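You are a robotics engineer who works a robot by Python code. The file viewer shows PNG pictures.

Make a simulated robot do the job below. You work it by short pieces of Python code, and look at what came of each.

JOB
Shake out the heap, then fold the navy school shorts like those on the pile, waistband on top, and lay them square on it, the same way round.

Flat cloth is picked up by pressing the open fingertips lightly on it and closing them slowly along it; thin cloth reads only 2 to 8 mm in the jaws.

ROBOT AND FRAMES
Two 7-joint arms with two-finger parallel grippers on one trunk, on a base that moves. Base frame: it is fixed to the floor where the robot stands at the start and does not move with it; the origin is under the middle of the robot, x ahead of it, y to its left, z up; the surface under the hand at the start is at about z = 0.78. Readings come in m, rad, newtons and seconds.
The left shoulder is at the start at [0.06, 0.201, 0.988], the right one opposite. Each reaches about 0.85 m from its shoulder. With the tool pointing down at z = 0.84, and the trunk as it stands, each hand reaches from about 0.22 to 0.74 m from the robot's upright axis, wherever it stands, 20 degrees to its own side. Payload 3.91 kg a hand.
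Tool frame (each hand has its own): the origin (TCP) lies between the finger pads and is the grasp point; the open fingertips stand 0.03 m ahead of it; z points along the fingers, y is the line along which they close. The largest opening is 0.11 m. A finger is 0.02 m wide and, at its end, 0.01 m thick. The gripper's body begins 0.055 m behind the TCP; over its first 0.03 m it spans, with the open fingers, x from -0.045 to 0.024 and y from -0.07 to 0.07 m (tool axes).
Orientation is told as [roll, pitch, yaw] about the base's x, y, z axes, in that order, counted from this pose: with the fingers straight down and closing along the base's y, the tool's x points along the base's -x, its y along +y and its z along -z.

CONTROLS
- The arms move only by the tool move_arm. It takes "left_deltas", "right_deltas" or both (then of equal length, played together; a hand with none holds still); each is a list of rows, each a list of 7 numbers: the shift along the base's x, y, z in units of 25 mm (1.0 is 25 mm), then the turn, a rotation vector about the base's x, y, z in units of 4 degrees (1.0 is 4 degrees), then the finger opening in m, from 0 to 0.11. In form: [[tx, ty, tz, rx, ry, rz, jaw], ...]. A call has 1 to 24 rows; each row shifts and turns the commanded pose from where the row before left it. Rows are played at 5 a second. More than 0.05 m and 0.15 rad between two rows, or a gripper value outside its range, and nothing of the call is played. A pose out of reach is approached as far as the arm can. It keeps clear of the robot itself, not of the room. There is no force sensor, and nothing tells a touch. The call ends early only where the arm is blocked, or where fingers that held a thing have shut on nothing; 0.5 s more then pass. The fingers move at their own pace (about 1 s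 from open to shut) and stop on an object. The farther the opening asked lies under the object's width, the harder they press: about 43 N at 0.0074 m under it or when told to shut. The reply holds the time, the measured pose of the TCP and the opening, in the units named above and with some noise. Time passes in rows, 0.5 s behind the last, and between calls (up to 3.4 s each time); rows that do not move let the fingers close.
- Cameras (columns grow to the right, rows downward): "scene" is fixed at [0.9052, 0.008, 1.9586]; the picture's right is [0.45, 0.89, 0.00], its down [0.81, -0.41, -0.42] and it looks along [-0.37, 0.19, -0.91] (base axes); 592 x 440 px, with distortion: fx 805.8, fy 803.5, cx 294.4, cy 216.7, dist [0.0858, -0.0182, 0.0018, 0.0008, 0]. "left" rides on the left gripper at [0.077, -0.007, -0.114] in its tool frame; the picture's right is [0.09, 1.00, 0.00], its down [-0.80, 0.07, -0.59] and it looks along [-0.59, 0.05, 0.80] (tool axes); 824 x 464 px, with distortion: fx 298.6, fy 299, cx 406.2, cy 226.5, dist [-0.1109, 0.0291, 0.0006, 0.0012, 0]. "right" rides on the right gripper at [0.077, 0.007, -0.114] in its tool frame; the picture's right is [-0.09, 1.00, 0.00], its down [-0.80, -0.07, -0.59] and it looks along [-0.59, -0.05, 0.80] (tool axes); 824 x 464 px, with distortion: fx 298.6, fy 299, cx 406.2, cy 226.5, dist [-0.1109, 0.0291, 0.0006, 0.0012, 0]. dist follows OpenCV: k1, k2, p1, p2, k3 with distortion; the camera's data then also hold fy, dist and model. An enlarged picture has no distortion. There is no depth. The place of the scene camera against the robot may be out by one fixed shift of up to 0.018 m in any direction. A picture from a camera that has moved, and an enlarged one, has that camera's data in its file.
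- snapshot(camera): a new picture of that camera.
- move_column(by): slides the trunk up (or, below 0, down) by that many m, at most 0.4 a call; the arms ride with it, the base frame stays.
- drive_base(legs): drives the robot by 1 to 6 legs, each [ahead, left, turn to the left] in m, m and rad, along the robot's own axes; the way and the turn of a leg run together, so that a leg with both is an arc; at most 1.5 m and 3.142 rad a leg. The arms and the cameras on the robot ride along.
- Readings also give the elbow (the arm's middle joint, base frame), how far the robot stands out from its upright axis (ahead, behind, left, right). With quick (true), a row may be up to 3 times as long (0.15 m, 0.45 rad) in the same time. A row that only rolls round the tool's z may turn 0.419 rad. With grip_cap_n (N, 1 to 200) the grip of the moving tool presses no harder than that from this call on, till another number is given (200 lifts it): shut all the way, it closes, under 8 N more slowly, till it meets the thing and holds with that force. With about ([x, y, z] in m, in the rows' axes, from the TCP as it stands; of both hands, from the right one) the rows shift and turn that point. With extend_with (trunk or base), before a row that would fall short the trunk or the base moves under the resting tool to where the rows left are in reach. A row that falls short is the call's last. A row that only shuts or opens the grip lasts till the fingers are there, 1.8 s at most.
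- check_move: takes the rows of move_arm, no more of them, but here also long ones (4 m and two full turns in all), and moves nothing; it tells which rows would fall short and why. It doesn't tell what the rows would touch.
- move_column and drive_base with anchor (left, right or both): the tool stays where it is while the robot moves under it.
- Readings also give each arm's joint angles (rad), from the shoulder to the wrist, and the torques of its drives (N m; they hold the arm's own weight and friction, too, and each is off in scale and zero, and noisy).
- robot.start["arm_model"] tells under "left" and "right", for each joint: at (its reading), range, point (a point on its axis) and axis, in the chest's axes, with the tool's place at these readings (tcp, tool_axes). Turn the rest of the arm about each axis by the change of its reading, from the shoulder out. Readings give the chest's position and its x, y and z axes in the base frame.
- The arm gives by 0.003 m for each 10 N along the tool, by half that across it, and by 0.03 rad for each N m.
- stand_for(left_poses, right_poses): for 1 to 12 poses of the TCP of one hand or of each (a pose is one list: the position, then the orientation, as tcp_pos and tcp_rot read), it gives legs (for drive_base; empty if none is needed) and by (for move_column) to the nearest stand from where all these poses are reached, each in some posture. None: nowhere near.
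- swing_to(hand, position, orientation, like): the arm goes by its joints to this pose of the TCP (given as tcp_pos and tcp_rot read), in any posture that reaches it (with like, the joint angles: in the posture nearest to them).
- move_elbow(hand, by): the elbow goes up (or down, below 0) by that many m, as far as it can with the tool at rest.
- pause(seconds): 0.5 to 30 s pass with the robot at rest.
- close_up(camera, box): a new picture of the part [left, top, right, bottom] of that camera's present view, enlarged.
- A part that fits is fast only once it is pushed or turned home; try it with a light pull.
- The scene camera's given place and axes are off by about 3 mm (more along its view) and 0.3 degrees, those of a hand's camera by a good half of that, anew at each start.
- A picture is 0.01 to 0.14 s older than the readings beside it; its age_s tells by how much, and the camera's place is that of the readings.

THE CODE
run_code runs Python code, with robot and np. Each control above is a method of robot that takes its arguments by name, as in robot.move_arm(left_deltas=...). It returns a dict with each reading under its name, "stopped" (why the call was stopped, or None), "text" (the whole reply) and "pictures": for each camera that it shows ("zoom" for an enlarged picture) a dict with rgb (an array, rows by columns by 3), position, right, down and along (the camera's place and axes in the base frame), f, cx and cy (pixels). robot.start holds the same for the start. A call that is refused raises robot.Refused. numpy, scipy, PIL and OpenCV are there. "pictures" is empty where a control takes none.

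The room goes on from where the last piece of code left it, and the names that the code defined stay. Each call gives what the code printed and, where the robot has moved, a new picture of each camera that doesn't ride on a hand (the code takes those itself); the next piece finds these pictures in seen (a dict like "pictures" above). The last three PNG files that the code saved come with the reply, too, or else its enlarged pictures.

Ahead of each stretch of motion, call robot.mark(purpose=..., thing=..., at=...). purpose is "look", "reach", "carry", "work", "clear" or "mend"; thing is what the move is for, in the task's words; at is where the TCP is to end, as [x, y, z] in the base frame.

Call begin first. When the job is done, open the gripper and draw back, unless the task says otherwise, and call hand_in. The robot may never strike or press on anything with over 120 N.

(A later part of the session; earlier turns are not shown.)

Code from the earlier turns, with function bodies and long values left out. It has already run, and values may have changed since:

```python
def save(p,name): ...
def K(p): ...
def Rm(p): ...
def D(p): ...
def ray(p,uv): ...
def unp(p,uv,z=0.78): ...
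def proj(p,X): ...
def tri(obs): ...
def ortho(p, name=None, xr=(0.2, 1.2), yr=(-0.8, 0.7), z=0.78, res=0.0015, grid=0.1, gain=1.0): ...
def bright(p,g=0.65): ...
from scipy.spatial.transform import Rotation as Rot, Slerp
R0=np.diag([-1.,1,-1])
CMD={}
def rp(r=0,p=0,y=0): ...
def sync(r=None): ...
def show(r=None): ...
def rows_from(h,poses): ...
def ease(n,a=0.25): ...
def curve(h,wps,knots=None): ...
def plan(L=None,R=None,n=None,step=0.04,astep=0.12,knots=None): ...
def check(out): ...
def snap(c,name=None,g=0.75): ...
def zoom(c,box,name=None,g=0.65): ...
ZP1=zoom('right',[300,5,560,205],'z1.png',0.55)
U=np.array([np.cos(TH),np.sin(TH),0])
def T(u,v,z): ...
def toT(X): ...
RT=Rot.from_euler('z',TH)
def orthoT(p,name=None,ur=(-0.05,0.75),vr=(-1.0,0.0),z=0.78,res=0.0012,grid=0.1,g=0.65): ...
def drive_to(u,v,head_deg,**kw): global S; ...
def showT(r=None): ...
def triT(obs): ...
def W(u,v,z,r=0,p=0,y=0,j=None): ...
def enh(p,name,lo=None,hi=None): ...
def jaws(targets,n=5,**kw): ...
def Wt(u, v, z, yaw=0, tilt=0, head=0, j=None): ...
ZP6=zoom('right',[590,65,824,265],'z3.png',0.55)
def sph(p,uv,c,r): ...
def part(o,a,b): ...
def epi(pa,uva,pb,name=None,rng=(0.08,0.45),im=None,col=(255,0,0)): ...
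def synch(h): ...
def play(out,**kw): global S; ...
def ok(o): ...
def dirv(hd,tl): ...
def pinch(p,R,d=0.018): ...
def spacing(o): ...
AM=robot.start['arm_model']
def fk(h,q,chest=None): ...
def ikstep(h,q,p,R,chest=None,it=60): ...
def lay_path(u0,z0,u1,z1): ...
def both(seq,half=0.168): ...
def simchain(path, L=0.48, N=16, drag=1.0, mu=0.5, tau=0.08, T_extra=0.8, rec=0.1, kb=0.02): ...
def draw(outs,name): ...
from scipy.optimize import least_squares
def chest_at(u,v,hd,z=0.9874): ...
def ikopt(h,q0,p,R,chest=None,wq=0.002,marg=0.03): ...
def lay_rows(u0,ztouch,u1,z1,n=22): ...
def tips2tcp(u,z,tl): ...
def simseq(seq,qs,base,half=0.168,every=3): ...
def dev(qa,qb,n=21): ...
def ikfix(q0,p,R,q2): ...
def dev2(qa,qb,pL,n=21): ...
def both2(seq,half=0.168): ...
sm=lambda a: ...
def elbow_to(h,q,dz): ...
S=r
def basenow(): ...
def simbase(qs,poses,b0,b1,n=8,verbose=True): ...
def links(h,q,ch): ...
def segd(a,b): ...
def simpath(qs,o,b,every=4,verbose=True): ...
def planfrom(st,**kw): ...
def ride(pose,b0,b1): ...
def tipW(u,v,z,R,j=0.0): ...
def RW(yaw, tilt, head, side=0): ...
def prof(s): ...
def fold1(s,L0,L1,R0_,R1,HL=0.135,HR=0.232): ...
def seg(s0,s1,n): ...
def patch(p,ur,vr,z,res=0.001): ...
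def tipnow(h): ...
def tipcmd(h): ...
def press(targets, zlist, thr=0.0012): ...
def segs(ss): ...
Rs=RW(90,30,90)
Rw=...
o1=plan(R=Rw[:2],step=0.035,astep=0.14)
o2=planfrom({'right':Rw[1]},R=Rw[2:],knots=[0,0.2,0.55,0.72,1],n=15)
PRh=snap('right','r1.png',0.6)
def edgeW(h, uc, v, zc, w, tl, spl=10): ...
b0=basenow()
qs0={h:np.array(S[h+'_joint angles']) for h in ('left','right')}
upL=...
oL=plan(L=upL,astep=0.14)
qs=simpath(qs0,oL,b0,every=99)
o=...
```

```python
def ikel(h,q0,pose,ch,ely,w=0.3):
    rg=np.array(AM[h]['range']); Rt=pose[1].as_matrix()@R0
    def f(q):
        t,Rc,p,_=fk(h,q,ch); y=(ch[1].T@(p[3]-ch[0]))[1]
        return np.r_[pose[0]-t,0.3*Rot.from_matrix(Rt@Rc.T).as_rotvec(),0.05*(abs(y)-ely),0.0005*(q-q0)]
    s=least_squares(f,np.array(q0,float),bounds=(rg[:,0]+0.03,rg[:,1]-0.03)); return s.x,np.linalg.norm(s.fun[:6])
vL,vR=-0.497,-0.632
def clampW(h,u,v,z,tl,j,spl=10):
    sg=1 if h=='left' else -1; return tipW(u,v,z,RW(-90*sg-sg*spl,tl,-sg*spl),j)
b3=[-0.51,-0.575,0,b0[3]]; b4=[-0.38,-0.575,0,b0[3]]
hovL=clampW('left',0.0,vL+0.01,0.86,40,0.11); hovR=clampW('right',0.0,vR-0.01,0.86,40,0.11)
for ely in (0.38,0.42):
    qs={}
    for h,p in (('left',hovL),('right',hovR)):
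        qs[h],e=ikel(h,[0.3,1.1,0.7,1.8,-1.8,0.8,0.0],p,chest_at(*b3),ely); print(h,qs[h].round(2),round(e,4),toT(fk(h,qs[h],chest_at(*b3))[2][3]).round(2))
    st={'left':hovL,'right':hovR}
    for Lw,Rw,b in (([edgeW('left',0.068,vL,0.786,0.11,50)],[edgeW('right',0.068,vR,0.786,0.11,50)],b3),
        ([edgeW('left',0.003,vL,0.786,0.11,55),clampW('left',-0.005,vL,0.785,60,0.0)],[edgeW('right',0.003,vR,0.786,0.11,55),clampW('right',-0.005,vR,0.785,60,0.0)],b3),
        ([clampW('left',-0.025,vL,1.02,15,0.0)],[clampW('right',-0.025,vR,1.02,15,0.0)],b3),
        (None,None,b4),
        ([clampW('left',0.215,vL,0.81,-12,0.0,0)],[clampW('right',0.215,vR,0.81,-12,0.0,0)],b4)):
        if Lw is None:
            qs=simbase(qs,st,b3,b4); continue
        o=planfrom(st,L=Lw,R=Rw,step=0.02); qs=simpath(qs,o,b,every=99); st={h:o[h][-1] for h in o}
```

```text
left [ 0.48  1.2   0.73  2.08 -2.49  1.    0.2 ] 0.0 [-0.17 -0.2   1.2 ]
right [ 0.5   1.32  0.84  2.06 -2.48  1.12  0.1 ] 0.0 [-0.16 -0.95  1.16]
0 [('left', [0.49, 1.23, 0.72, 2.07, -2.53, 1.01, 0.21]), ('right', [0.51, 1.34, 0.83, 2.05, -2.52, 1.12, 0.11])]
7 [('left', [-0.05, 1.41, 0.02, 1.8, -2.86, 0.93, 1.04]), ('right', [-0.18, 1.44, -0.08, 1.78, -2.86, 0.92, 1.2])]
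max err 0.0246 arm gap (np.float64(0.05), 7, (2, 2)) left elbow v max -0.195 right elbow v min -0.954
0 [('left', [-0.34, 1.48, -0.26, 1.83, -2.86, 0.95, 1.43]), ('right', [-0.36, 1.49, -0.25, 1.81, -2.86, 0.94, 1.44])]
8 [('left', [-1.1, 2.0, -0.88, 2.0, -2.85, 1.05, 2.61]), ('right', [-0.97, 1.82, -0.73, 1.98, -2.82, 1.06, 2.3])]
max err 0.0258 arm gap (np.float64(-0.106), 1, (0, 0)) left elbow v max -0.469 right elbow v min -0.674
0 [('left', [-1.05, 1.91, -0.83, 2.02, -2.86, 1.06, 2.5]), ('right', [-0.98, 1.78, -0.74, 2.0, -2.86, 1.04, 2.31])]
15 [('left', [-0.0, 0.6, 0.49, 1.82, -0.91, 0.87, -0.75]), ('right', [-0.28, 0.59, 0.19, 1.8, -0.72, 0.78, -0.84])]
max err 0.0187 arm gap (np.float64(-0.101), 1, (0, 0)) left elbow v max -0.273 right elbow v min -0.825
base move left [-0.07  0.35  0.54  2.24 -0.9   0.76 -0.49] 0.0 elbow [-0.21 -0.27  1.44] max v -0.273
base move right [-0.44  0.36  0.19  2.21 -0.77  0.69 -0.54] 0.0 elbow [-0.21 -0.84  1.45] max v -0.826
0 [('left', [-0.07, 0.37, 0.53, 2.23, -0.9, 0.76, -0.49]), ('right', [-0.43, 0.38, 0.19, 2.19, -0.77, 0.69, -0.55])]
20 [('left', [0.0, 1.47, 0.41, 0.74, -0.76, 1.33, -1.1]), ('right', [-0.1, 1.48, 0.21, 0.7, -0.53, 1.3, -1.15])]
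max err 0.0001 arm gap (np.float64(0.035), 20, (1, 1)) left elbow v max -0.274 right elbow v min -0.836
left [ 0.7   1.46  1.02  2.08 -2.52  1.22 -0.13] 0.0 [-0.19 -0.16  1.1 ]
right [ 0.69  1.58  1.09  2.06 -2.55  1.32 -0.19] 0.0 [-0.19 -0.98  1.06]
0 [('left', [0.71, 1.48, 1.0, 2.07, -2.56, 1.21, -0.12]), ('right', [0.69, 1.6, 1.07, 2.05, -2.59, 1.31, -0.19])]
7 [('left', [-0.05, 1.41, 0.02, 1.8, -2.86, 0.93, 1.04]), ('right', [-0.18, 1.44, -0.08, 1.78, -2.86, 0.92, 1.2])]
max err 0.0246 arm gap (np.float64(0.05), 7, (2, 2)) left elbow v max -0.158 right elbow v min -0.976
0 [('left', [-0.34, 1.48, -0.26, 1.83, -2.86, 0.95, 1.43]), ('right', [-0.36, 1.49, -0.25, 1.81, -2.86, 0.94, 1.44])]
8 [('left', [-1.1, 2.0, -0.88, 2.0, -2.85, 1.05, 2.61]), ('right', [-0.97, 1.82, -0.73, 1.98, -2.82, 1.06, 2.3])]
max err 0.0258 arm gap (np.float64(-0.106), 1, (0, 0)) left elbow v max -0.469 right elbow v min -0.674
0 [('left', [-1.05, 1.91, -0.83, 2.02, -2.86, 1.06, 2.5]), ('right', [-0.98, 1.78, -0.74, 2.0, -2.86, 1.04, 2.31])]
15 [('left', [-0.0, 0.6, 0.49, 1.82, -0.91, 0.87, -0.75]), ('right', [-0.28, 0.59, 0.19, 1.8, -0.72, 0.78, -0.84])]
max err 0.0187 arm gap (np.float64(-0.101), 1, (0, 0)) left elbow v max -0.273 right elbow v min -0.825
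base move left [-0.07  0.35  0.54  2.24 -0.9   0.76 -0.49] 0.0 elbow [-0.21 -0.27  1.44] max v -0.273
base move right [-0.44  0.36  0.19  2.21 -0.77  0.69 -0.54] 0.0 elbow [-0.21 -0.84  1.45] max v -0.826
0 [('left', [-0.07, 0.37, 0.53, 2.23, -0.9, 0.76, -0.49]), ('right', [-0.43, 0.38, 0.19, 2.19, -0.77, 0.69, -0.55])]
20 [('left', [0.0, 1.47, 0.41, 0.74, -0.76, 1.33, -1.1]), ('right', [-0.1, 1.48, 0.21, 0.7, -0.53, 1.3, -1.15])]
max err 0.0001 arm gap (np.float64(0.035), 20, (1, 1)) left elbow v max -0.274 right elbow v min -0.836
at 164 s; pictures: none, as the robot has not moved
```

```python
def seqfold2(qs,st,b,verbose=True):
    for Lw,Rw in (([edgeW('left',0.068,vL,0.786,0.11,50)],[edgeW('right',0.068,vR,0.786,0.11,50)]),
        ([edgeW('left',0.003,vL,0.786,0.11,55)],[edgeW('right',0.003,vR,0.786,0.11,55)]),
        ([clampW('left',-0.005,vL,0.785,60,0.0)],[clampW('right',-0.005,vR,0.785,60,0.0)]),
        ([clampW('left',-0.025,vL,1.03,20,0.0)],[clampW('right',-0.025,vR,1.03,20,0.0)]),
        ([clampW('left',0.215,vL,0.81,-4,0.0,0)],[clampW('right',0.215,vR,0.81,-4,0.0,0)]),
        ([clampW('left',0.0,-0.50,0.87,45,0.07)],[clampW('right',0.0,-0.71,0.87,45,0.07)]),
        ([clampW('left',-0.005,-0.50,0.785,60,0.0)],[clampW('right',-0.005,-0.71,0.785,60,0.0)])):
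        o=planfrom(st,L=Lw,R=Rw,step=0.02); qs=simpath(qs,o,b,verbose=False); st={h:o[h][-1] for h in o}
        print('    ',[(qs[h].round(2).tolist()) for h in qs])
    return qs
b3=[-0.425,-0.575,0,b0[3]]; b3l=b3[:3]+[0.93]
upL=[tipW(0.032,-0.632,0.85,RW(-270,24,0),0.03),tipW(0.10,-0.55,0.90,RW(-200,15,0),0.05),tipW(0.19,-0.43,0.91,RW(-115,15,0),0.08)]
oL=plan(L=upL,astep=0.14); qs=simpath(qs0,oL,b0,every=99)
st={'left':ride(upL[-1],b0,b3),'right':ride(CMD['right'],b0,b3)}; print([toT(st[h][0]).round(2) for h in st])
qs=simbase(qs,st,b3,b3l)
print('--- plain'); seqfold2(qs,st,b3l)
print('--- elbows out')
for h in qs: qs[h],e=ikel(h,qs[h],st[h],chest_at(*b3l),0.38); print(h,qs[h].round(2))
seqfold2(qs,st,b3l)
```

```text
0 [('left', [-1.01, 1.21, -0.07, 2.15, -2.08, 0.49, -1.86])]
25 [('left', [-0.39, 0.76, -0.23, 1.92, -0.6, 0.34, -1.44])]
max err 0.0002 arm gap (np.float64(0.053), 1, (1, 6)) left elbow v max -0.375 right elbow v min -0.974
[array([ 0.05, -0.47,  0.94]), array([ 0.05, -0.76,  0.99])]
base move left [-0.43  0.36 -0.06  1.71 -0.43  0.97 -1.63] 0.0 elbow [-0.26 -0.31  1.24] max v -0.313
base move right [ 0.48  0.56  1.06  1.41 -0.71  1.58 -0.81] 0.0 elbow [-0.21 -0.95  1.17] max v -0.953
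--- plain
max err 0.0002 arm gap (np.float64(0.074), 16, (2, 2)) left elbow v max -0.311 right elbow v min -0.958
     [[-1.23, 1.24, -1.06, 2.39, -0.32, -0.78, -0.63], [0.23, 0.94, 0.67, 2.36, -2.5, 1.15, 0.58]]
max err 0.0001 arm gap (np.float64(0.062), 3, (1, 1)) left elbow v max -0.628 right elbow v min -0.9
     [[-1.37, 1.39, -0.95, 2.59, -0.03, -1.01, -0.63], [0.14, 1.08, 0.62, 2.55, -2.64, 1.51, 0.77]]
max err 0.0 arm gap (np.float64(0.064), 0, (1, 1)) left elbow v max -0.644 right elbow v min -0.882
     [[-1.43, 1.29, -1.07, 2.57, -0.08, -0.94, -0.66], [0.15, 0.96, 0.7, 2.53, -2.59, 1.46, 0.73]]
max err 0.0002 arm gap (np.float64(0.047), 15, (2, 2)) left elbow v max -0.301 right elbow v min -0.92
     [[-1.67, 0.21, -1.15, 1.71, -0.24, 1.2, -1.19], [0.28, 0.34, 1.26, 1.68, -0.77, 1.45, -0.69]]
max err 0.0001 arm gap (np.float64(0.035), 20, (1, 1)) left elbow v max -0.335 right elbow v min -0.915
     [[-0.45, 1.25, -0.75, 0.6, 0.37, 1.53, -1.48], [-0.09, 1.3, 0.81, 0.55, -1.06, 1.69, -1.07]]
max err 0.0001 arm gap (np.float64(0.037), 0, (2, 2)) left elbow v max -0.434 right elbow v min -0.945
     [[-1.62, 0.53, -1.25, 2.36, 0.21, -0.03, -1.53], [0.63, 0.16, 1.03, 2.42, -1.75, 0.51, 0.04]]
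max err 0.0002 arm gap (np.float64(0.135), 0, (2, 2)) left elbow v max -0.438 right elbow v min -0.991
     [[-1.13, 0.94, -0.72, 2.56, 0.21, -0.97, -1.26], [0.61, 0.85, 0.79, 2.63, -2.83, 1.28, 0.58]]
--- elbows out
left [ 0.45  0.67  1.23  1.71 -1.06  1.36 -1.18]
right [ 0.49  0.57  1.08  1.41 -0.73  1.59 -0.8 ]
max err 0.0002 arm gap (np.float64(0.074), 16, (2, 2)) left elbow v max -0.186 right elbow v min -0.96
     [[0.47, 1.03, 0.85, 2.39, -2.54, 1.21, 0.39], [0.24, 0.95, 0.68, 2.36, -2.5, 1.15, 0.57]]
max err 0.0001 arm gap (np.float64(0.074), 0, (2, 2)) left elbow v max -0.194 right elbow v min -0.903
     [[0.4, 1.17, 0.76, 2.59, -2.73, 1.56, 0.56], [0.16, 1.09, 0.64, 2.55, -2.64, 1.52, 0.76]]
max err 0.0 arm gap (np.float64(0.065), 2, (2, 2)) left elbow v max -0.209 right elbow v min -0.884
     [[0.4, 1.05, 0.87, 2.57, -2.67, 1.51, 0.54], [0.16, 0.97, 0.72, 2.53, -2.59, 1.46, 0.72]]
max err 0.0001 arm gap (np.float64(0.047), 15, (2, 2)) left elbow v max -0.182 right elbow v min -0.923
     [[0.48, 0.47, 1.57, 1.71, -0.91, 1.57, -0.63], [0.29, 0.35, 1.29, 1.68, -0.79, 1.46, -0.68]]
max err 0.0001 arm gap (np.float64(0.035), 20, (1, 1)) left elbow v max -0.205 right elbow v min -0.917
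     [[-0.01, 1.3, 0.99, 0.6, -1.21, 1.72, -1.06], [-0.09, 1.3, 0.83, 0.55, -1.07, 1.69, -1.07]]
max err 0.0001 arm gap (np.float64(0.037), 0, (2, 2)) left elbow v max -0.194 right elbow v min -0.948
     [[0.51, 0.55, 1.27, 2.36, -1.77, 1.02, 0.11], [0.67, 0.17, 1.08, 2.42, -1.75, 0.52, 0.03]]
max err 0.0002 arm gap (np.float64(0.135), 0, (2, 2)) left elbow v max -0.196 right elbow v min -0.994
     [[0.34, 1.01, 0.82, 2.56, -2.65, 1.49, 0.6], [0.63, 0.86, 0.81, 2.63, -2.83, 1.28, 0.56]]
at 164 s; pictures: none, as the robot has not moved
```

```python
upL=[tipW(0.028,-0.632,0.85,RW(-268,24,0),0.03),tipW(0.10,-0.54,0.90,RW(-200,15,0),0.05),tipW(0.20,-0.42,0.92,RW(-118,15,0),0.08)]
o=plan(L=upL,astep=0.145); p0,Rr0,_=CMD['left']
o['left']=[(p0,Rr0,0.014),(p0,Rr0,0.024),(p0,Rr0,0.026)]+[(p,R,max(j,0.026)) for p,R,j in o['left']]
print(len(o['left']))
robot.mark(purpose='reach',thing='waistband of the halved shorts',at=list(map(float,upL[-1][0])))
if ok(o): play(o)
showT()
PLi=snap('left','l1.png',0.6); PRi=snap('right')
orthoT(snap('scene'),'o2.png',ur=(-0.05,0.45),vr=(-0.85,-0.35),res=0.0007,z=0.788,grid=0.05)
orthoT(PRi,'o1.png',ur=(-0.02,0.56),vr=(-0.85,-0.4),res=0.0007,z=0.788,grid=0.05)
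```

```text
27
left hand would fall short: row 5 (row 5: the arm would meet the robot's body; short by 0.014 m and 0.017 rad; another posture of the arm reaches the last pose; with extend_with the robot looks for a place from which the rows are in reach)
left uvz [ 0.0394 -0.6352  0.8302] cmd [ 0.0393 -0.634   0.8302] rpy [-25.    0.1  89.9] open 0.0025 elbow [-0.03 -0.59  1.32] q [-0.979, 1.264, -0.065, 2.121, -2.128, 0.52, -1.829]
right uvz [ 0.2398 -0.7242  0.99  ] cmd [ 0.24   -0.7226  0.9899] rpy [ 0.  -4.9 90. ] open 0.0701 elbow [ 0.07 -0.97  1.31] q [0.567, 0.801, 0.871, 1.742, -0.991, 1.112, -0.66]
t 163.5 stopped None base uv [-0.266 -0.621] 10.2 chest z 1.1376 out [0.54, 0.29, 0.3, 0.49]
at 164 s; pictures: scene, l1.png, o2.png, o1.png
```

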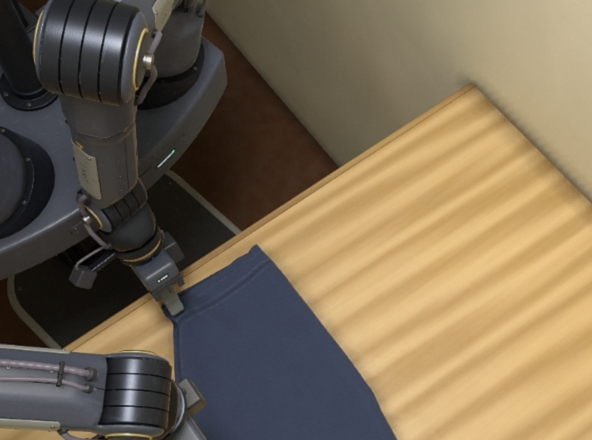

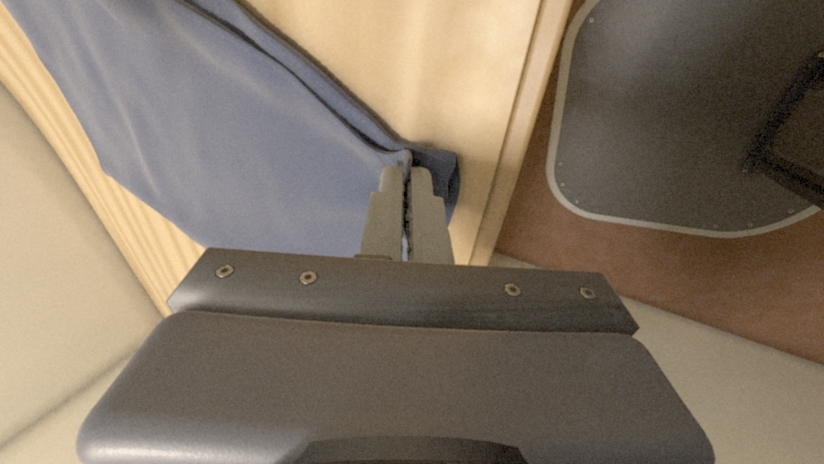

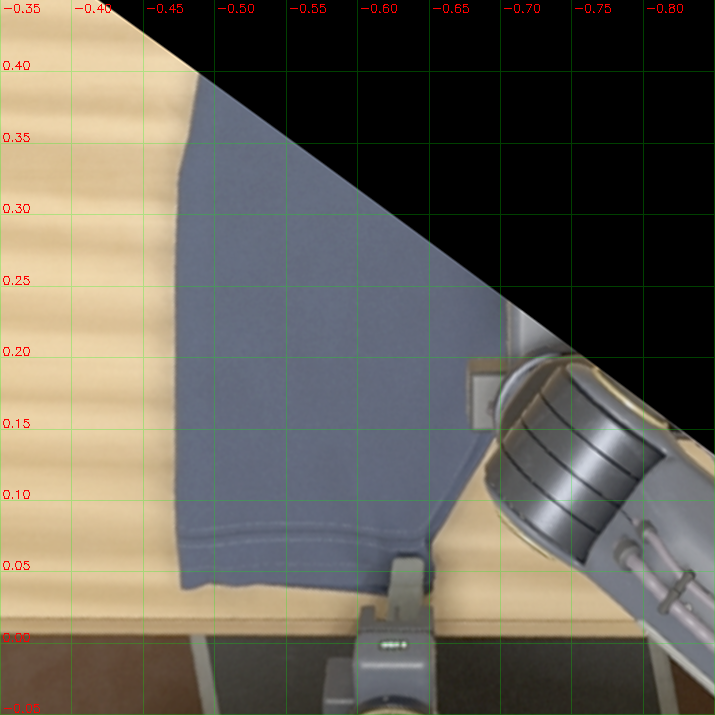

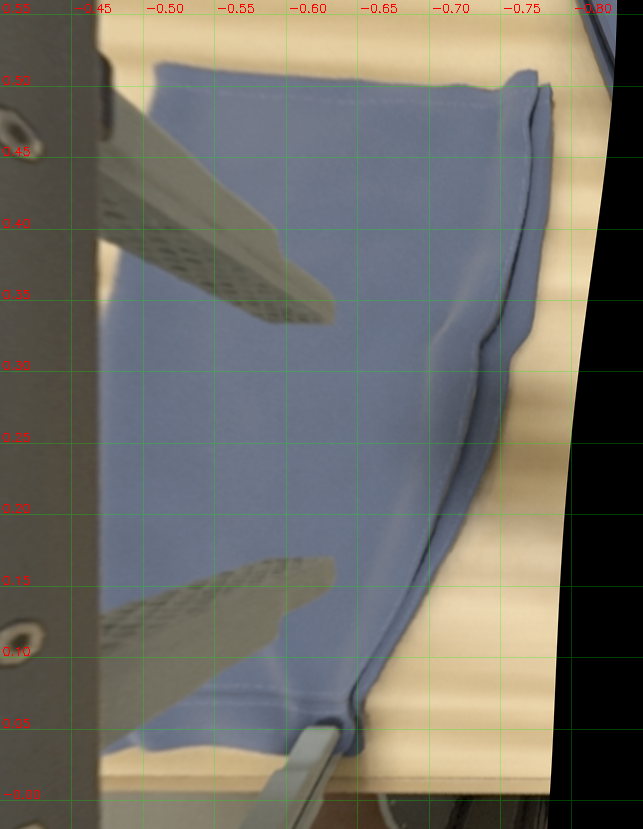

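```python
upL=[tipW(0.040,-0.632,0.845,RW(-268,17,0),0.03),tipW(0.11,-0.54,0.90,RW(-200,12,0),0.05),tipW(0.20,-0.42,0.92,RW(-118,15,0),0.08)]
o=plan(L=upL,astep=0.145); p0,Rr0,_=CMD['left']
o['left']=[(p0,Rr0,0.014),(p0,Rr0,0.024),(p0,Rr0,0.026)]+[(p,R,max(j,0.026)) for p,R,j in o['left']]
print(len(o['left']))
robot.mark(purpose='reach',thing='waistband of the halved shorts',at=list(map(float,upL[-1][0])))
if ok(o): play(o)
showT()
PLi=snap('left','l1.png',0.6); PRi=snap('right')
orthoT(snap('scene'),'o2.png',ur=(-0.05,0.45),vr=(-0.85,-0.35),res=0.0007,z=0.788,grid=0.05)
orthoT(PRi,'o1.png',ur=(-0.02,0.56),vr=(-0.85,-0.4),res=0.0007,z=0.788,grid=0.05)
```

```text
27
every row is in reach
left uvz [ 0.1917 -0.4212  0.9487] cmd [ 0.1922 -0.42    0.949 ] rpy [  13.4    6.9 -117.4] open 0.0787 elbow [-0.04 -0.38  1.4 ] q [-0.44, 0.749, -0.312, 1.894, -0.387, 0.353, -1.709]
right uvz [ 0.2399 -0.7238  0.9899] cmd [ 0.24   -0.7226  0.9899] rpy [ 0.  -4.9 90. ] open 0.0701 elbow [ 0.07 -0.97  1.31] q [0.569, 0.799, 0.873, 1.744, -0.99, 1.112, -0.661]
t 171.0 stopped None base uv [-0.266 -0.621] 10.2 chest z 1.1374 out [0.54, 0.29, 0.29, 0.49]
at 171 s; pictures: scene, l1.png, o2.png, o1.png
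```

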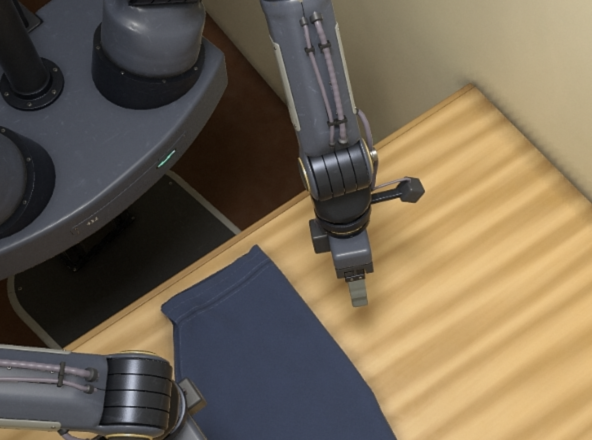

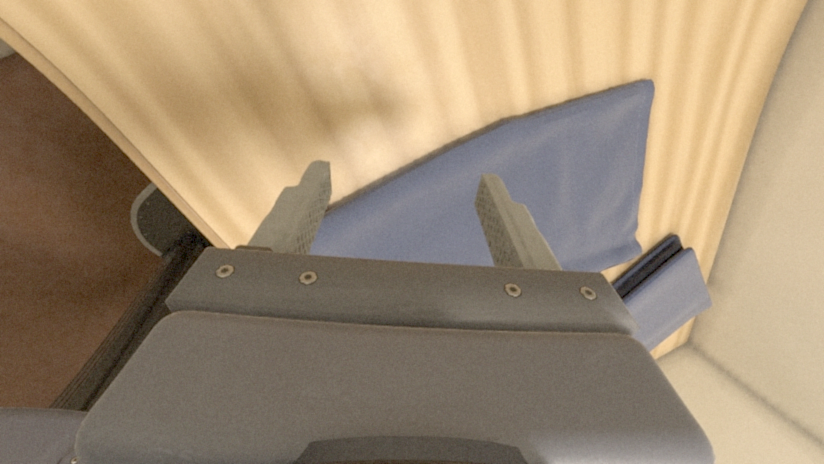

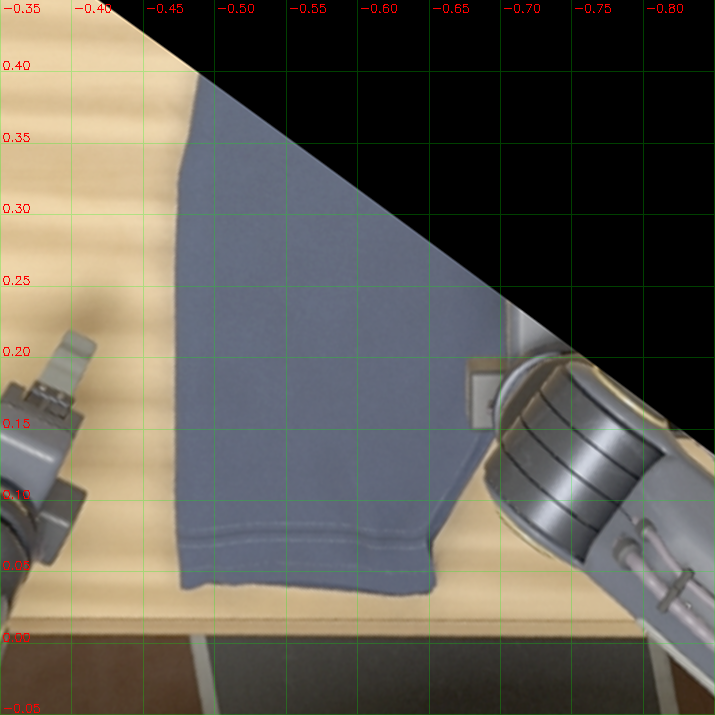

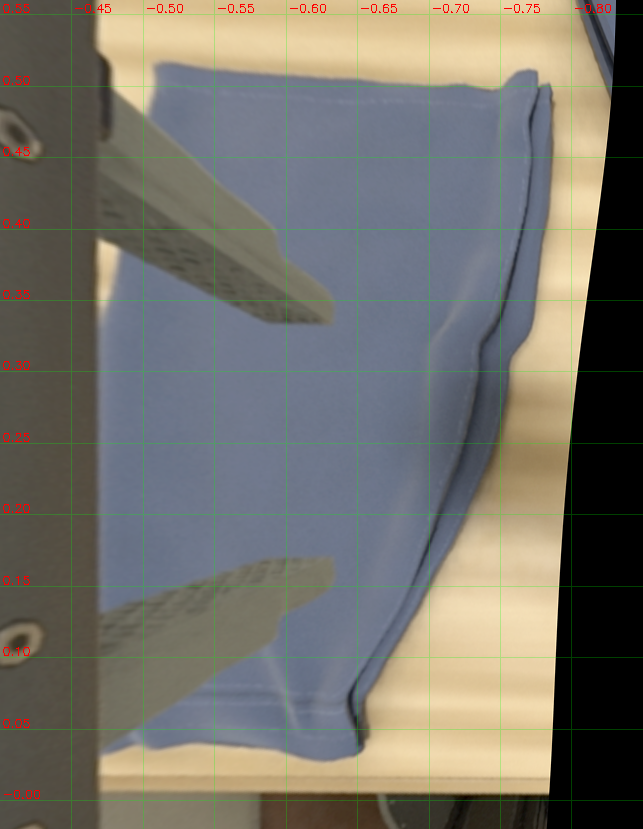

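```python
robot.mark(purpose='reach',thing='waistband of the halved shorts',at=list(map(float,T(0.0,-0.497,0.80))))
r=drive_to(-0.48,-0.575,0); showT()
if not r['stopped']:
    r=robot.move_column(by=-0.22,anchor='both'); S=r; sync(r); showT()
snap('left','l1.png',0.55); snap('right','r1.png',0.55)
```

```text
leg [-0.20955065  0.06537547] -0.17795773330455567
left uvz [ 0.0012 -0.459   0.9476] cmd [ 0.0012 -0.459   0.9476] rpy [  13.3    6.9 -127.6] open 0.0787 elbow [-0.22 -0.38  1.4 ] q [-0.436, 0.752, -0.311, 1.887, -0.387, 0.356, -1.71]
right uvz [-0.0054 -0.7652  0.9888] cmd [-0.0054 -0.7652  0.9888] rpy [ 0.1 -4.9 79.8] open 0.0701 elbow [-0.22 -0.98  1.31] q [0.567, 0.803, 0.871, 1.738, -0.991, 1.112, -0.663]
t 172.8 stopped None base uv [-0.49  -0.573] 0.3 chest z 1.1374 out [0.54, 0.29, 0.29, 0.49]
left uvz [-3.000e-04 -4.582e-01  9.488e-01] cmd [-3.000e-04 -4.582e-01  9.488e-01] rpy [  13.4    6.9 -127.5] open 0.0787 elbow [-0.33 -0.33  1.24] q [-0.562, 0.363, -0.236, 1.634, -0.328, 1.026, -1.787]
right uvz [-0.0071 -0.7651  0.9901] cmd [-0.0071 -0.7651  0.9901] rpy [-0.  -4.9 79.8] open 0.0701 elbow [-0.27 -0.95  1.16] q [0.476, 0.539, 1.075, 1.388, -0.703, 1.616, -0.815]
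t 176.8 stopped None base uv [-0.49  -0.573] 0.3 chest z 0.9173 out [0.54, 0.29, 0.32, 0.46]
at 177 s; pictures: scene, l1.png, r1.png
```

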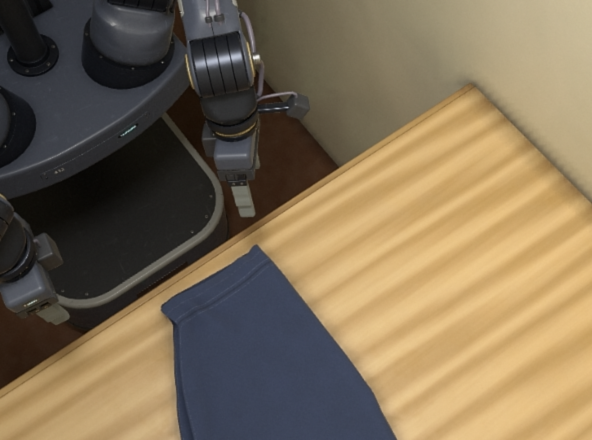

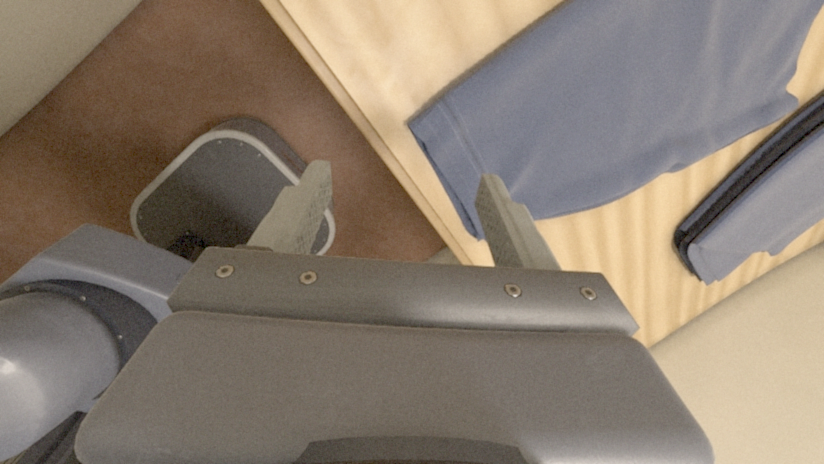

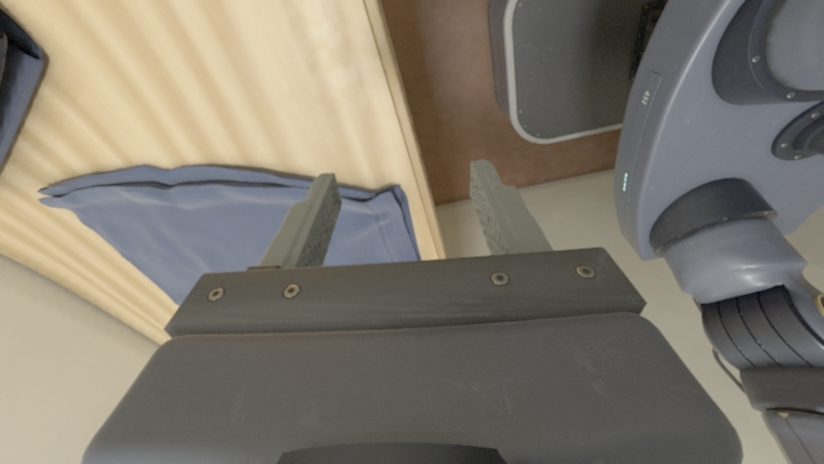

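```python
robot.mark(purpose='reach',thing='waistband of the halved shorts',at=list(map(float,T(0.0,-0.497,0.80))))
r=robot.move_elbow(hand='left',by=-0.075); S=r; showT()
vL,vR=-0.500,-0.632
hl=edgeW('left',0.055,vL+0.002,0.83,0.11,50); hr=edgeW('right',0.055,vR-0.002,0.83,0.11,50)
ml=edgeW('left',0.04,vL+0.01,0.90,0.11,40); mr=edgeW('right',0.04,vR-0.04,0.905,0.11,36)
o=plan(L=[ml,hl],R=[mr,hr],knots=[0,0.68,1],step=0.03,astep=0.12); print(len(o['left']))
qs={h:np.array(S[h+'_joint angles']) for h in ('left','right')}; q2=simpath(qs,o,basenow(),every=99); seqfold2(q2,{h:o[h][-1] for h in o},basenow())
def lowtip(h,pose):
    sg=1 if h=='left' else -1; return toT(pose[0]+pose[1].apply([0,-sg*pose[2]/2,-0.03]))
print([lowtip('left',p).round(3).tolist() for p in o['left'][-6:]])
ok(o)
```

```text
left uvz [-3.000e-04 -4.578e-01  9.482e-01] cmd [-3.000e-04 -4.582e-01  9.488e-01] rpy [  13.3    7.  -127.4] open 0.0787 elbow [-0.26 -0.22  1.17] q [0.354, 0.552, 1.049, 1.635, -0.909, 1.299, -1.372]
right uvz [-0.0072 -0.7647  0.9896] cmd [-0.0071 -0.7651  0.9901] rpy [-0.  -4.9 79.8] open 0.0701 elbow [-0.27 -0.95  1.16] q [0.478, 0.539, 1.075, 1.393, -0.703, 1.613, -0.815]
t 179.0 stopped None base uv [-0.49  -0.573] 0.3 chest z 0.918 out [0.54, 0.29, 0.44, 0.46]
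12
0 [('left', [0.35, 0.55, 1.05, 1.65, -0.92, 1.27, -1.33]), ('right', [0.49, 0.53, 1.08, 1.42, -0.72, 1.57, -0.82])]
11 [('left', [0.25, 0.71, 0.69, 2.22, -2.3, 0.84, 0.39]), ('right', [0.28, 0.77, 0.77, 2.21, -2.28, 0.92, 0.35])]
max err 0.0002 arm gap (np.float64(0.075), 11, (2, 2)) left elbow v max -0.212 right elbow v min -0.95
max err 0.0 arm gap (np.float64(0.071), 2, (2, 2)) left elbow v max -0.231 right elbow v min -0.917
     [[0.27, 0.87, 0.64, 2.18, -2.46, 0.91, 0.45], [0.29, 0.92, 0.7, 2.17, -2.43, 0.97, 0.4]]
max err 0.0 arm gap (np.float64(0.071), 0, (2, 2)) left elbow v max -0.229 right elbow v min -0.916
     [[0.28, 0.93, 0.64, 2.4, -2.65, 1.2, 0.64], [0.28, 0.98, 0.69, 2.39, -2.62, 1.26, 0.6]]
max err 0.0 arm gap (np.float64(0.062), 2, (2, 2)) left elbow v max -0.23 right elbow v min -0.912
     [[0.27, 0.84, 0.7, 2.37, -2.62, 1.16, 0.62], [0.27, 0.89, 0.75, 2.36, -2.59, 1.22, 0.57]]
max err 0.0002 arm gap (np.float64(0.044), 15, (2, 2)) left elbow v max -0.23 right elbow v min -0.916
     [[0.13, 0.4, 1.01, 1.48, -0.78, 1.45, -0.87], [0.14, 0.47, 1.11, 1.47, -0.86, 1.5, -0.8]]
max err 0.0319 arm gap (np.float64(0.033), 15, (2, 2)) left elbow v max -0.249 right elbow v min -0.897
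     [[-0.24, 1.45, 0.7, 0.03, -1.03, 1.76, -1.36], [-0.25, 1.45, 0.77, 0.03, -1.09, 1.76, -1.34]]
max err 0.0229 arm gap (np.float64(0.042), 1, (2, 2)) left elbow v max -0.244 right elbow v min -0.938
     [[0.16, 0.41, 0.74, 2.15, -1.67, 0.69, -0.02], [0.52, 0.3, 0.9, 2.21, -1.65, 0.55, -0.18]]
max err 0.0002 arm gap (np.float64(0.135), 0, (2, 2)) left elbow v max -0.243 right elbow v min -0.988
     [[0.2, 0.8, 0.62, 2.37, -2.63, 1.13, 0.68], [0.63, 0.78, 0.82, 2.43, -2.76, 1.03, 0.51]]
[[-0.044, -0.471, 0.842], [-0.042, -0.476, 0.825], [-0.035, -0.479, 0.802], [-0.026, -0.482, 0.777], [-0.019, -0.485, 0.758], [-0.015, -0.486, 0.746]]
every row is in reach
at 179 s; pictures: scene
```

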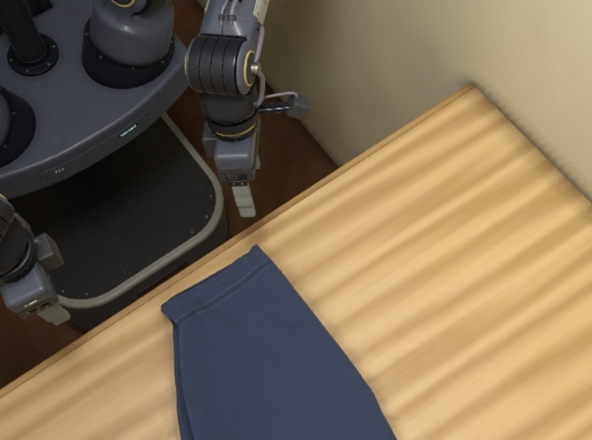

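```python
play(o); showT()
PLj=snap('left','l1.png',0.55); PRj=snap('right','r1.png',0.55)
zoom('scene',[110,190,320,350],'z1.png',0.5)
```

```text
left uvz [-0.0025 -0.4882  0.8069] cmd [-0.0024 -0.4879  0.8072] rpy [ 4.990e+01 -1.000e-01 -1.001e+02] open 0.1097 elbow [-0.22 -0.23  1.14] q [0.284, 0.707, 0.724, 2.239, -2.3, 0.859, 0.382]
right uvz [-0.002  -0.6449  0.8064] cmd [-0.0024 -0.6441  0.8072] rpy [-50.   -0.1  99.8] open 0.11 elbow [-0.2  -0.92  1.12] q [0.288, 0.775, 0.794, 2.222, -2.271, 0.948, 0.346]
t 182.5 stopped None base uv [-0.49  -0.573] 0.3 chest z 0.9173 out [0.55, 0.29, 0.42, 0.42]
at 183 s; pictures: scene, l1.png, r1.png, z1.png
```

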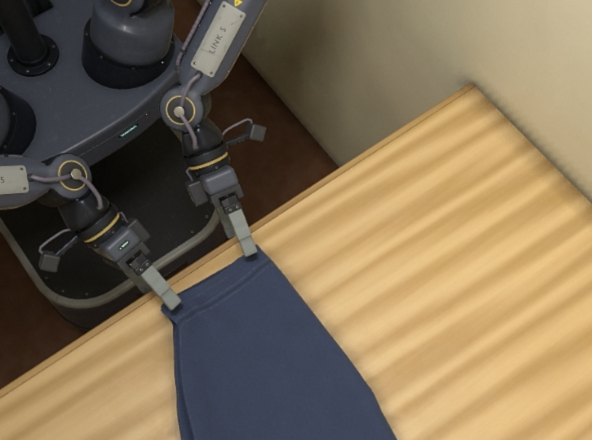

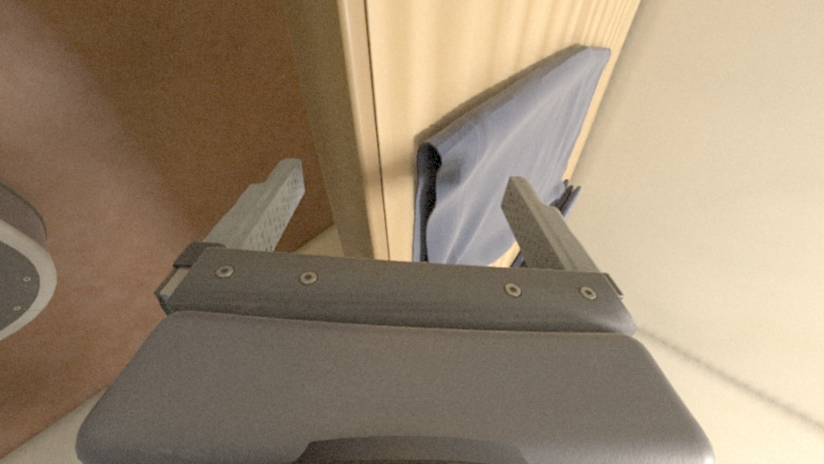

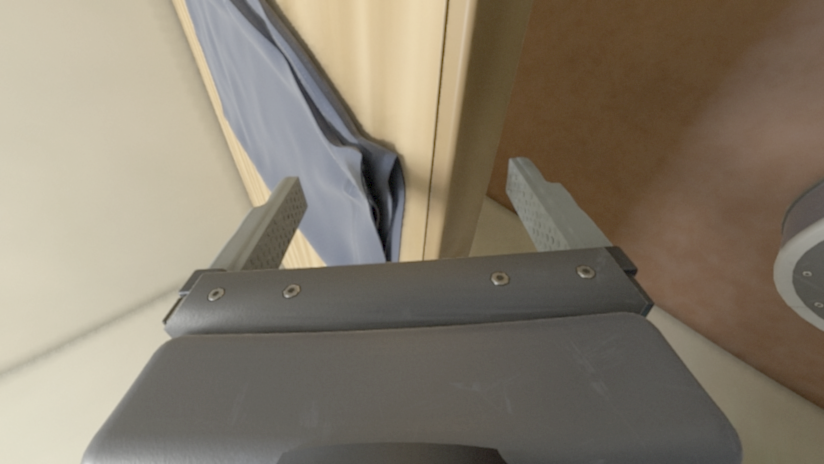

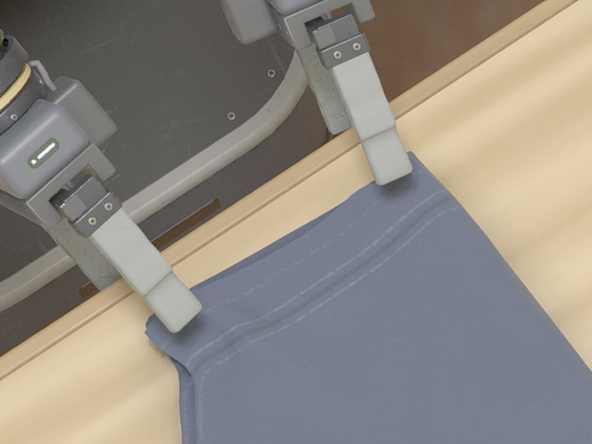

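```python
ZLj=zoom('left',[270,90,540,270],'z1.png',0.5); ZRj=zoom('right',[290,90,560,270],'z2.png',0.5)
for nm,p,pts in (('L top line',PLj,[(368,30),(383,200)]),('L outer',PLj,[(343,40),(369,240)]),('R top line',PRj,[(445,30),(428,220)]),('R outer',PRj,[(466,60),(443,230)])):
    print(nm,toT(unp(p,pts,0.78)).round(4).tolist(),toT(unp(p,pts,0.775)).round(4).tolist())
def unp_u(p,uv,u):
    d=ray(p,uv); o=np.array(p['position']); t=(u-toT(o)[0])/(d@U); return toT(o+d*t[:,None])
print('bottom edge',unp_u(PLj,[(295,50),(335,230)],0.0).round(3).tolist(),unp_u(PRj,[(520,60),(480,220)],0.0).round(3).tolist())
print('waist L',toT(unp(PLj,[(418,155),(413,230)],0.782)).round(4).tolist(),'waist R',toT(unp(PRj,[(403,165),(402,230)],0.782)).round(4).tolist())
```

```text
L top line [[0.0089, -0.4179, 0.78], [0.0084, -0.5012, 0.78]] [[0.0135, -0.419, 0.775], [0.013, -0.5067, 0.775]]
L outer [[-0.0038, -0.4191, 0.78], [-0.0057, -0.522, 0.78]] [[0.0002, -0.4203, 0.775], [-0.0018, -0.5286, 0.775]]
R top line [[0.0087, -0.7152, 0.78], [0.0082, -0.6181, 0.78]] [[0.0134, -0.7141, 0.775], [0.0128, -0.6118, 0.775]]
R outer [[-0.0032, -0.707, 0.78], [-0.0039, -0.6192, 0.78]] [[0.0008, -0.7055, 0.775], [0.0, -0.613, 0.775]]
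bottom edge [[0.0, -0.428, 0.739], [0.0, -0.546, 0.735]] [[-0.0, -0.701, 0.736], [-0.0, -0.599, 0.737]]
waist L [[0.037, -0.4853, 0.782], [0.0318, -0.5416, 0.782]] waist R [[0.0292, -0.6458, 0.782], [0.0291, -0.595, 0.782]]
at 183 s; pictures: z1.png, z2.png
```

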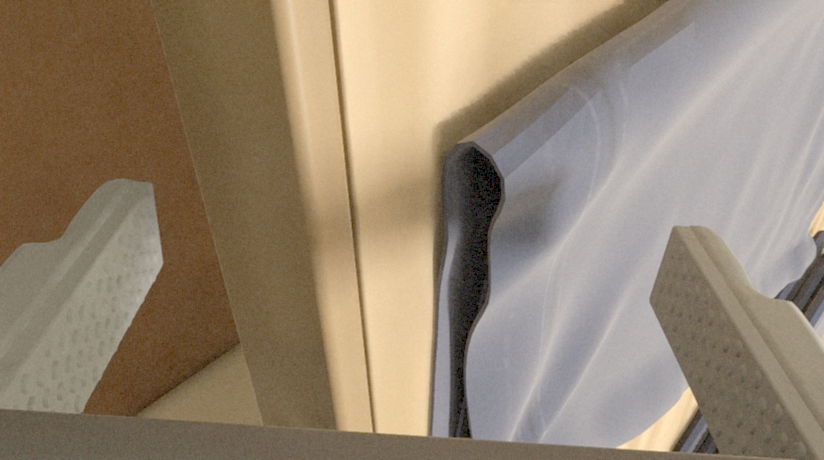

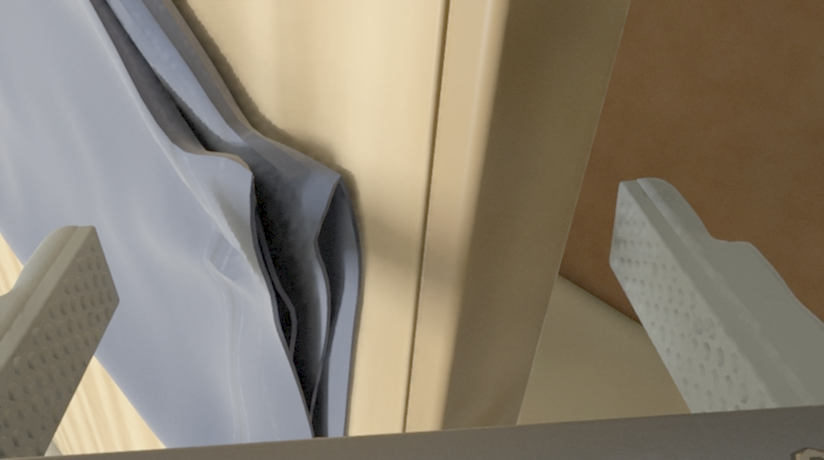

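```python
up_=0.077
o=plan(L=[edgeW('left',0.058,vL,0.808,0.11,50),edgeW('left',up_,vL,0.805,0.11,50),edgeW('left',up_,vL,0.791,0.11,50)],
       R=[edgeW('right',0.058,vR,0.808,0.11,50),edgeW('right',up_,vR,0.805,0.11,50),edgeW('right',up_,vR,0.791,0.11,50)],step=0.014)
print([lowtip('left',p).round(3).tolist() for p in o['left']])
robot.mark(purpose='reach',thing='waistband of the halved shorts',at=list(map(float,o['left'][-1][0])))
if ok(o) and play(o):
    tg={'left':edgeW('left',up_,vL,0.786,0.11,50),'right':edgeW('right',up_,vR,0.786,0.11,50)}
    print(press(tg,[0,-0.0025,-0.005,-0.007],thr=0.0013))
showT()
zoom('left',[300,90,570,270],'z1.png',0.5); zoom('right',[250,90,520,270],'z2.png',0.5)
```

```text
[[-0.015, -0.487, 0.738], [-0.013, -0.487, 0.727], [-0.007, -0.488, 0.723], [0.007, -0.488, 0.721], [0.007, -0.488, 0.714], [0.007, -0.488, 0.707]]
every row is in reach
left 0.7439 0.7449 0.0012 [-5.05, -9.71, 3.75, -1.38]
right 0.7439 0.7444 0.0011 [-6.79, -14.89, 5.15, -2.39]
left 0.7414 0.7439 0.0027 [-3.72, -8.11, 2.81, -0.93]
right 0.7414 0.743 0.0022 [-5.47, -13.61, 3.63, -1.74]
{'left': True, 'right': True}
left uvz [ 0.0195 -0.49    0.7629] cmd [ 0.0196 -0.4899  0.7607] rpy [ 5.070e+01 -1.000e-01 -1.002e+02] open 0.11 elbow [-0.18 -0.23  1.09] q [0.3, 0.878, 0.66, 2.168, -2.482, 0.909, 0.429]
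right uvz [ 0.0198 -0.6428  0.7621] cmd [ 0.0196 -0.6421  0.7607] rpy [-50.5  -0.1  99.9] open 0.11 elbow [-0.17 -0.92  1.08] q [0.295, 0.934, 0.714, 2.15, -2.445, 0.977, 0.391]
t 185.3 stopped None base uv [-0.49  -0.573] 0.3 chest z 0.9175 out [0.57, 0.29, 0.42, 0.42]
at 185 s; pictures: scene, z1.png, z2.png
```

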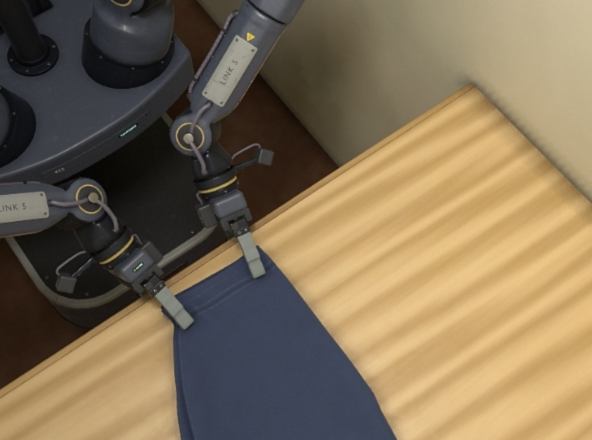

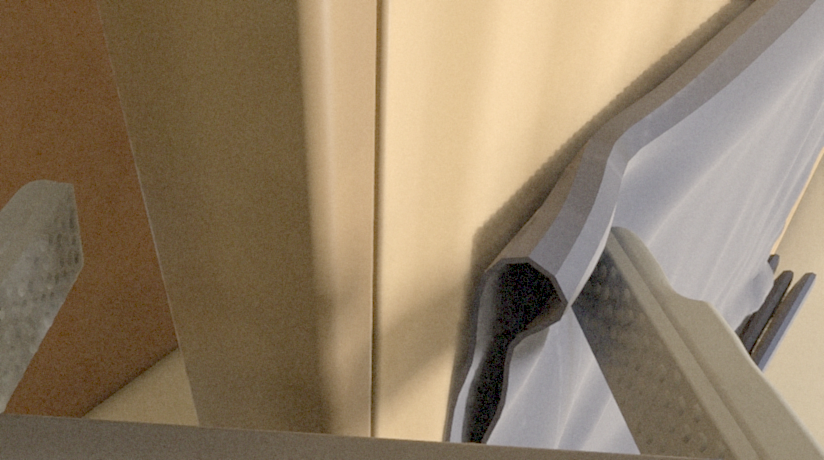

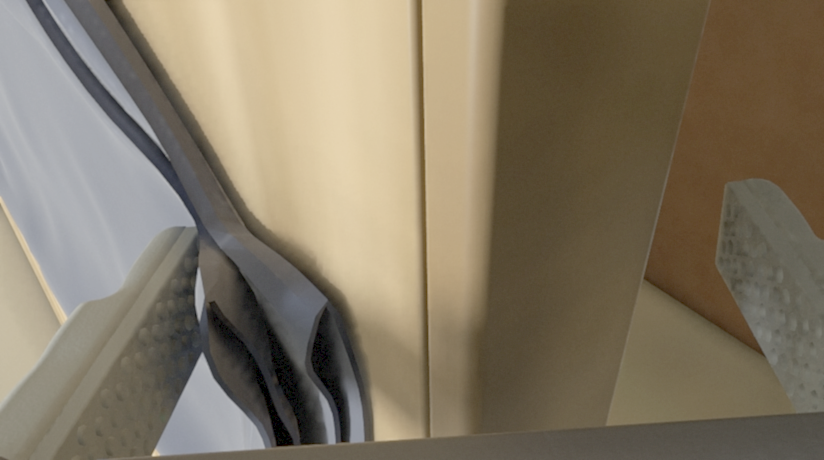

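```python
o={'left':[],'right':[]}
for a in ease(8):
    u=up_+(0.005-up_)*a
    o['left'].append(edgeW('left',u,vL,0.7838,0.11,50+4*a)); o['right'].append(edgeW('right',u,vR,0.7835,0.11,50+4*a))
robot.mark(purpose='work',thing='draw the waistband over the table edge',at=list(map(float,o['right'][-1][0])))
if ok(o): play(o)
showT()
ZLk=zoom('left',[300,90,570,270],'z1.png',0.5); ZRk=zoom('right',[250,90,520,270],'z2.png',0.5)
SCk=snap('scene')
orthoT(SCk,'o2.png',ur=(-0.08,0.45),vr=(-0.85,-0.35),res=0.0007,z=0.788,grid=0.05)
```

```text
every row is in reach
left uvz [-0.0504 -0.4904  0.7591] cmd [-0.0507 -0.4902  0.7569] rpy [  54.5    0.  -100. ] open 0.11 elbow [-0.17 -0.23  1.08] q [0.297, 0.925, 0.667, 2.412, -2.637, 1.196, 0.616]
right uvz [-0.0493 -0.6427  0.758 ] cmd [-0.0507 -0.6418  0.7566] rpy [-54.6  -0.2 100. ] open 0.11 elbow [-0.16 -0.92  1.06] q [0.291, 0.991, 0.723, 2.389, -2.604, 1.26, 0.576]
t 187.3 stopped None base uv [-0.49  -0.573] 0.3 chest z 0.9176 out [0.5, 0.29, 0.42, 0.42]
at 187 s; pictures: scene, z1.png, z2.png, o2.png
```

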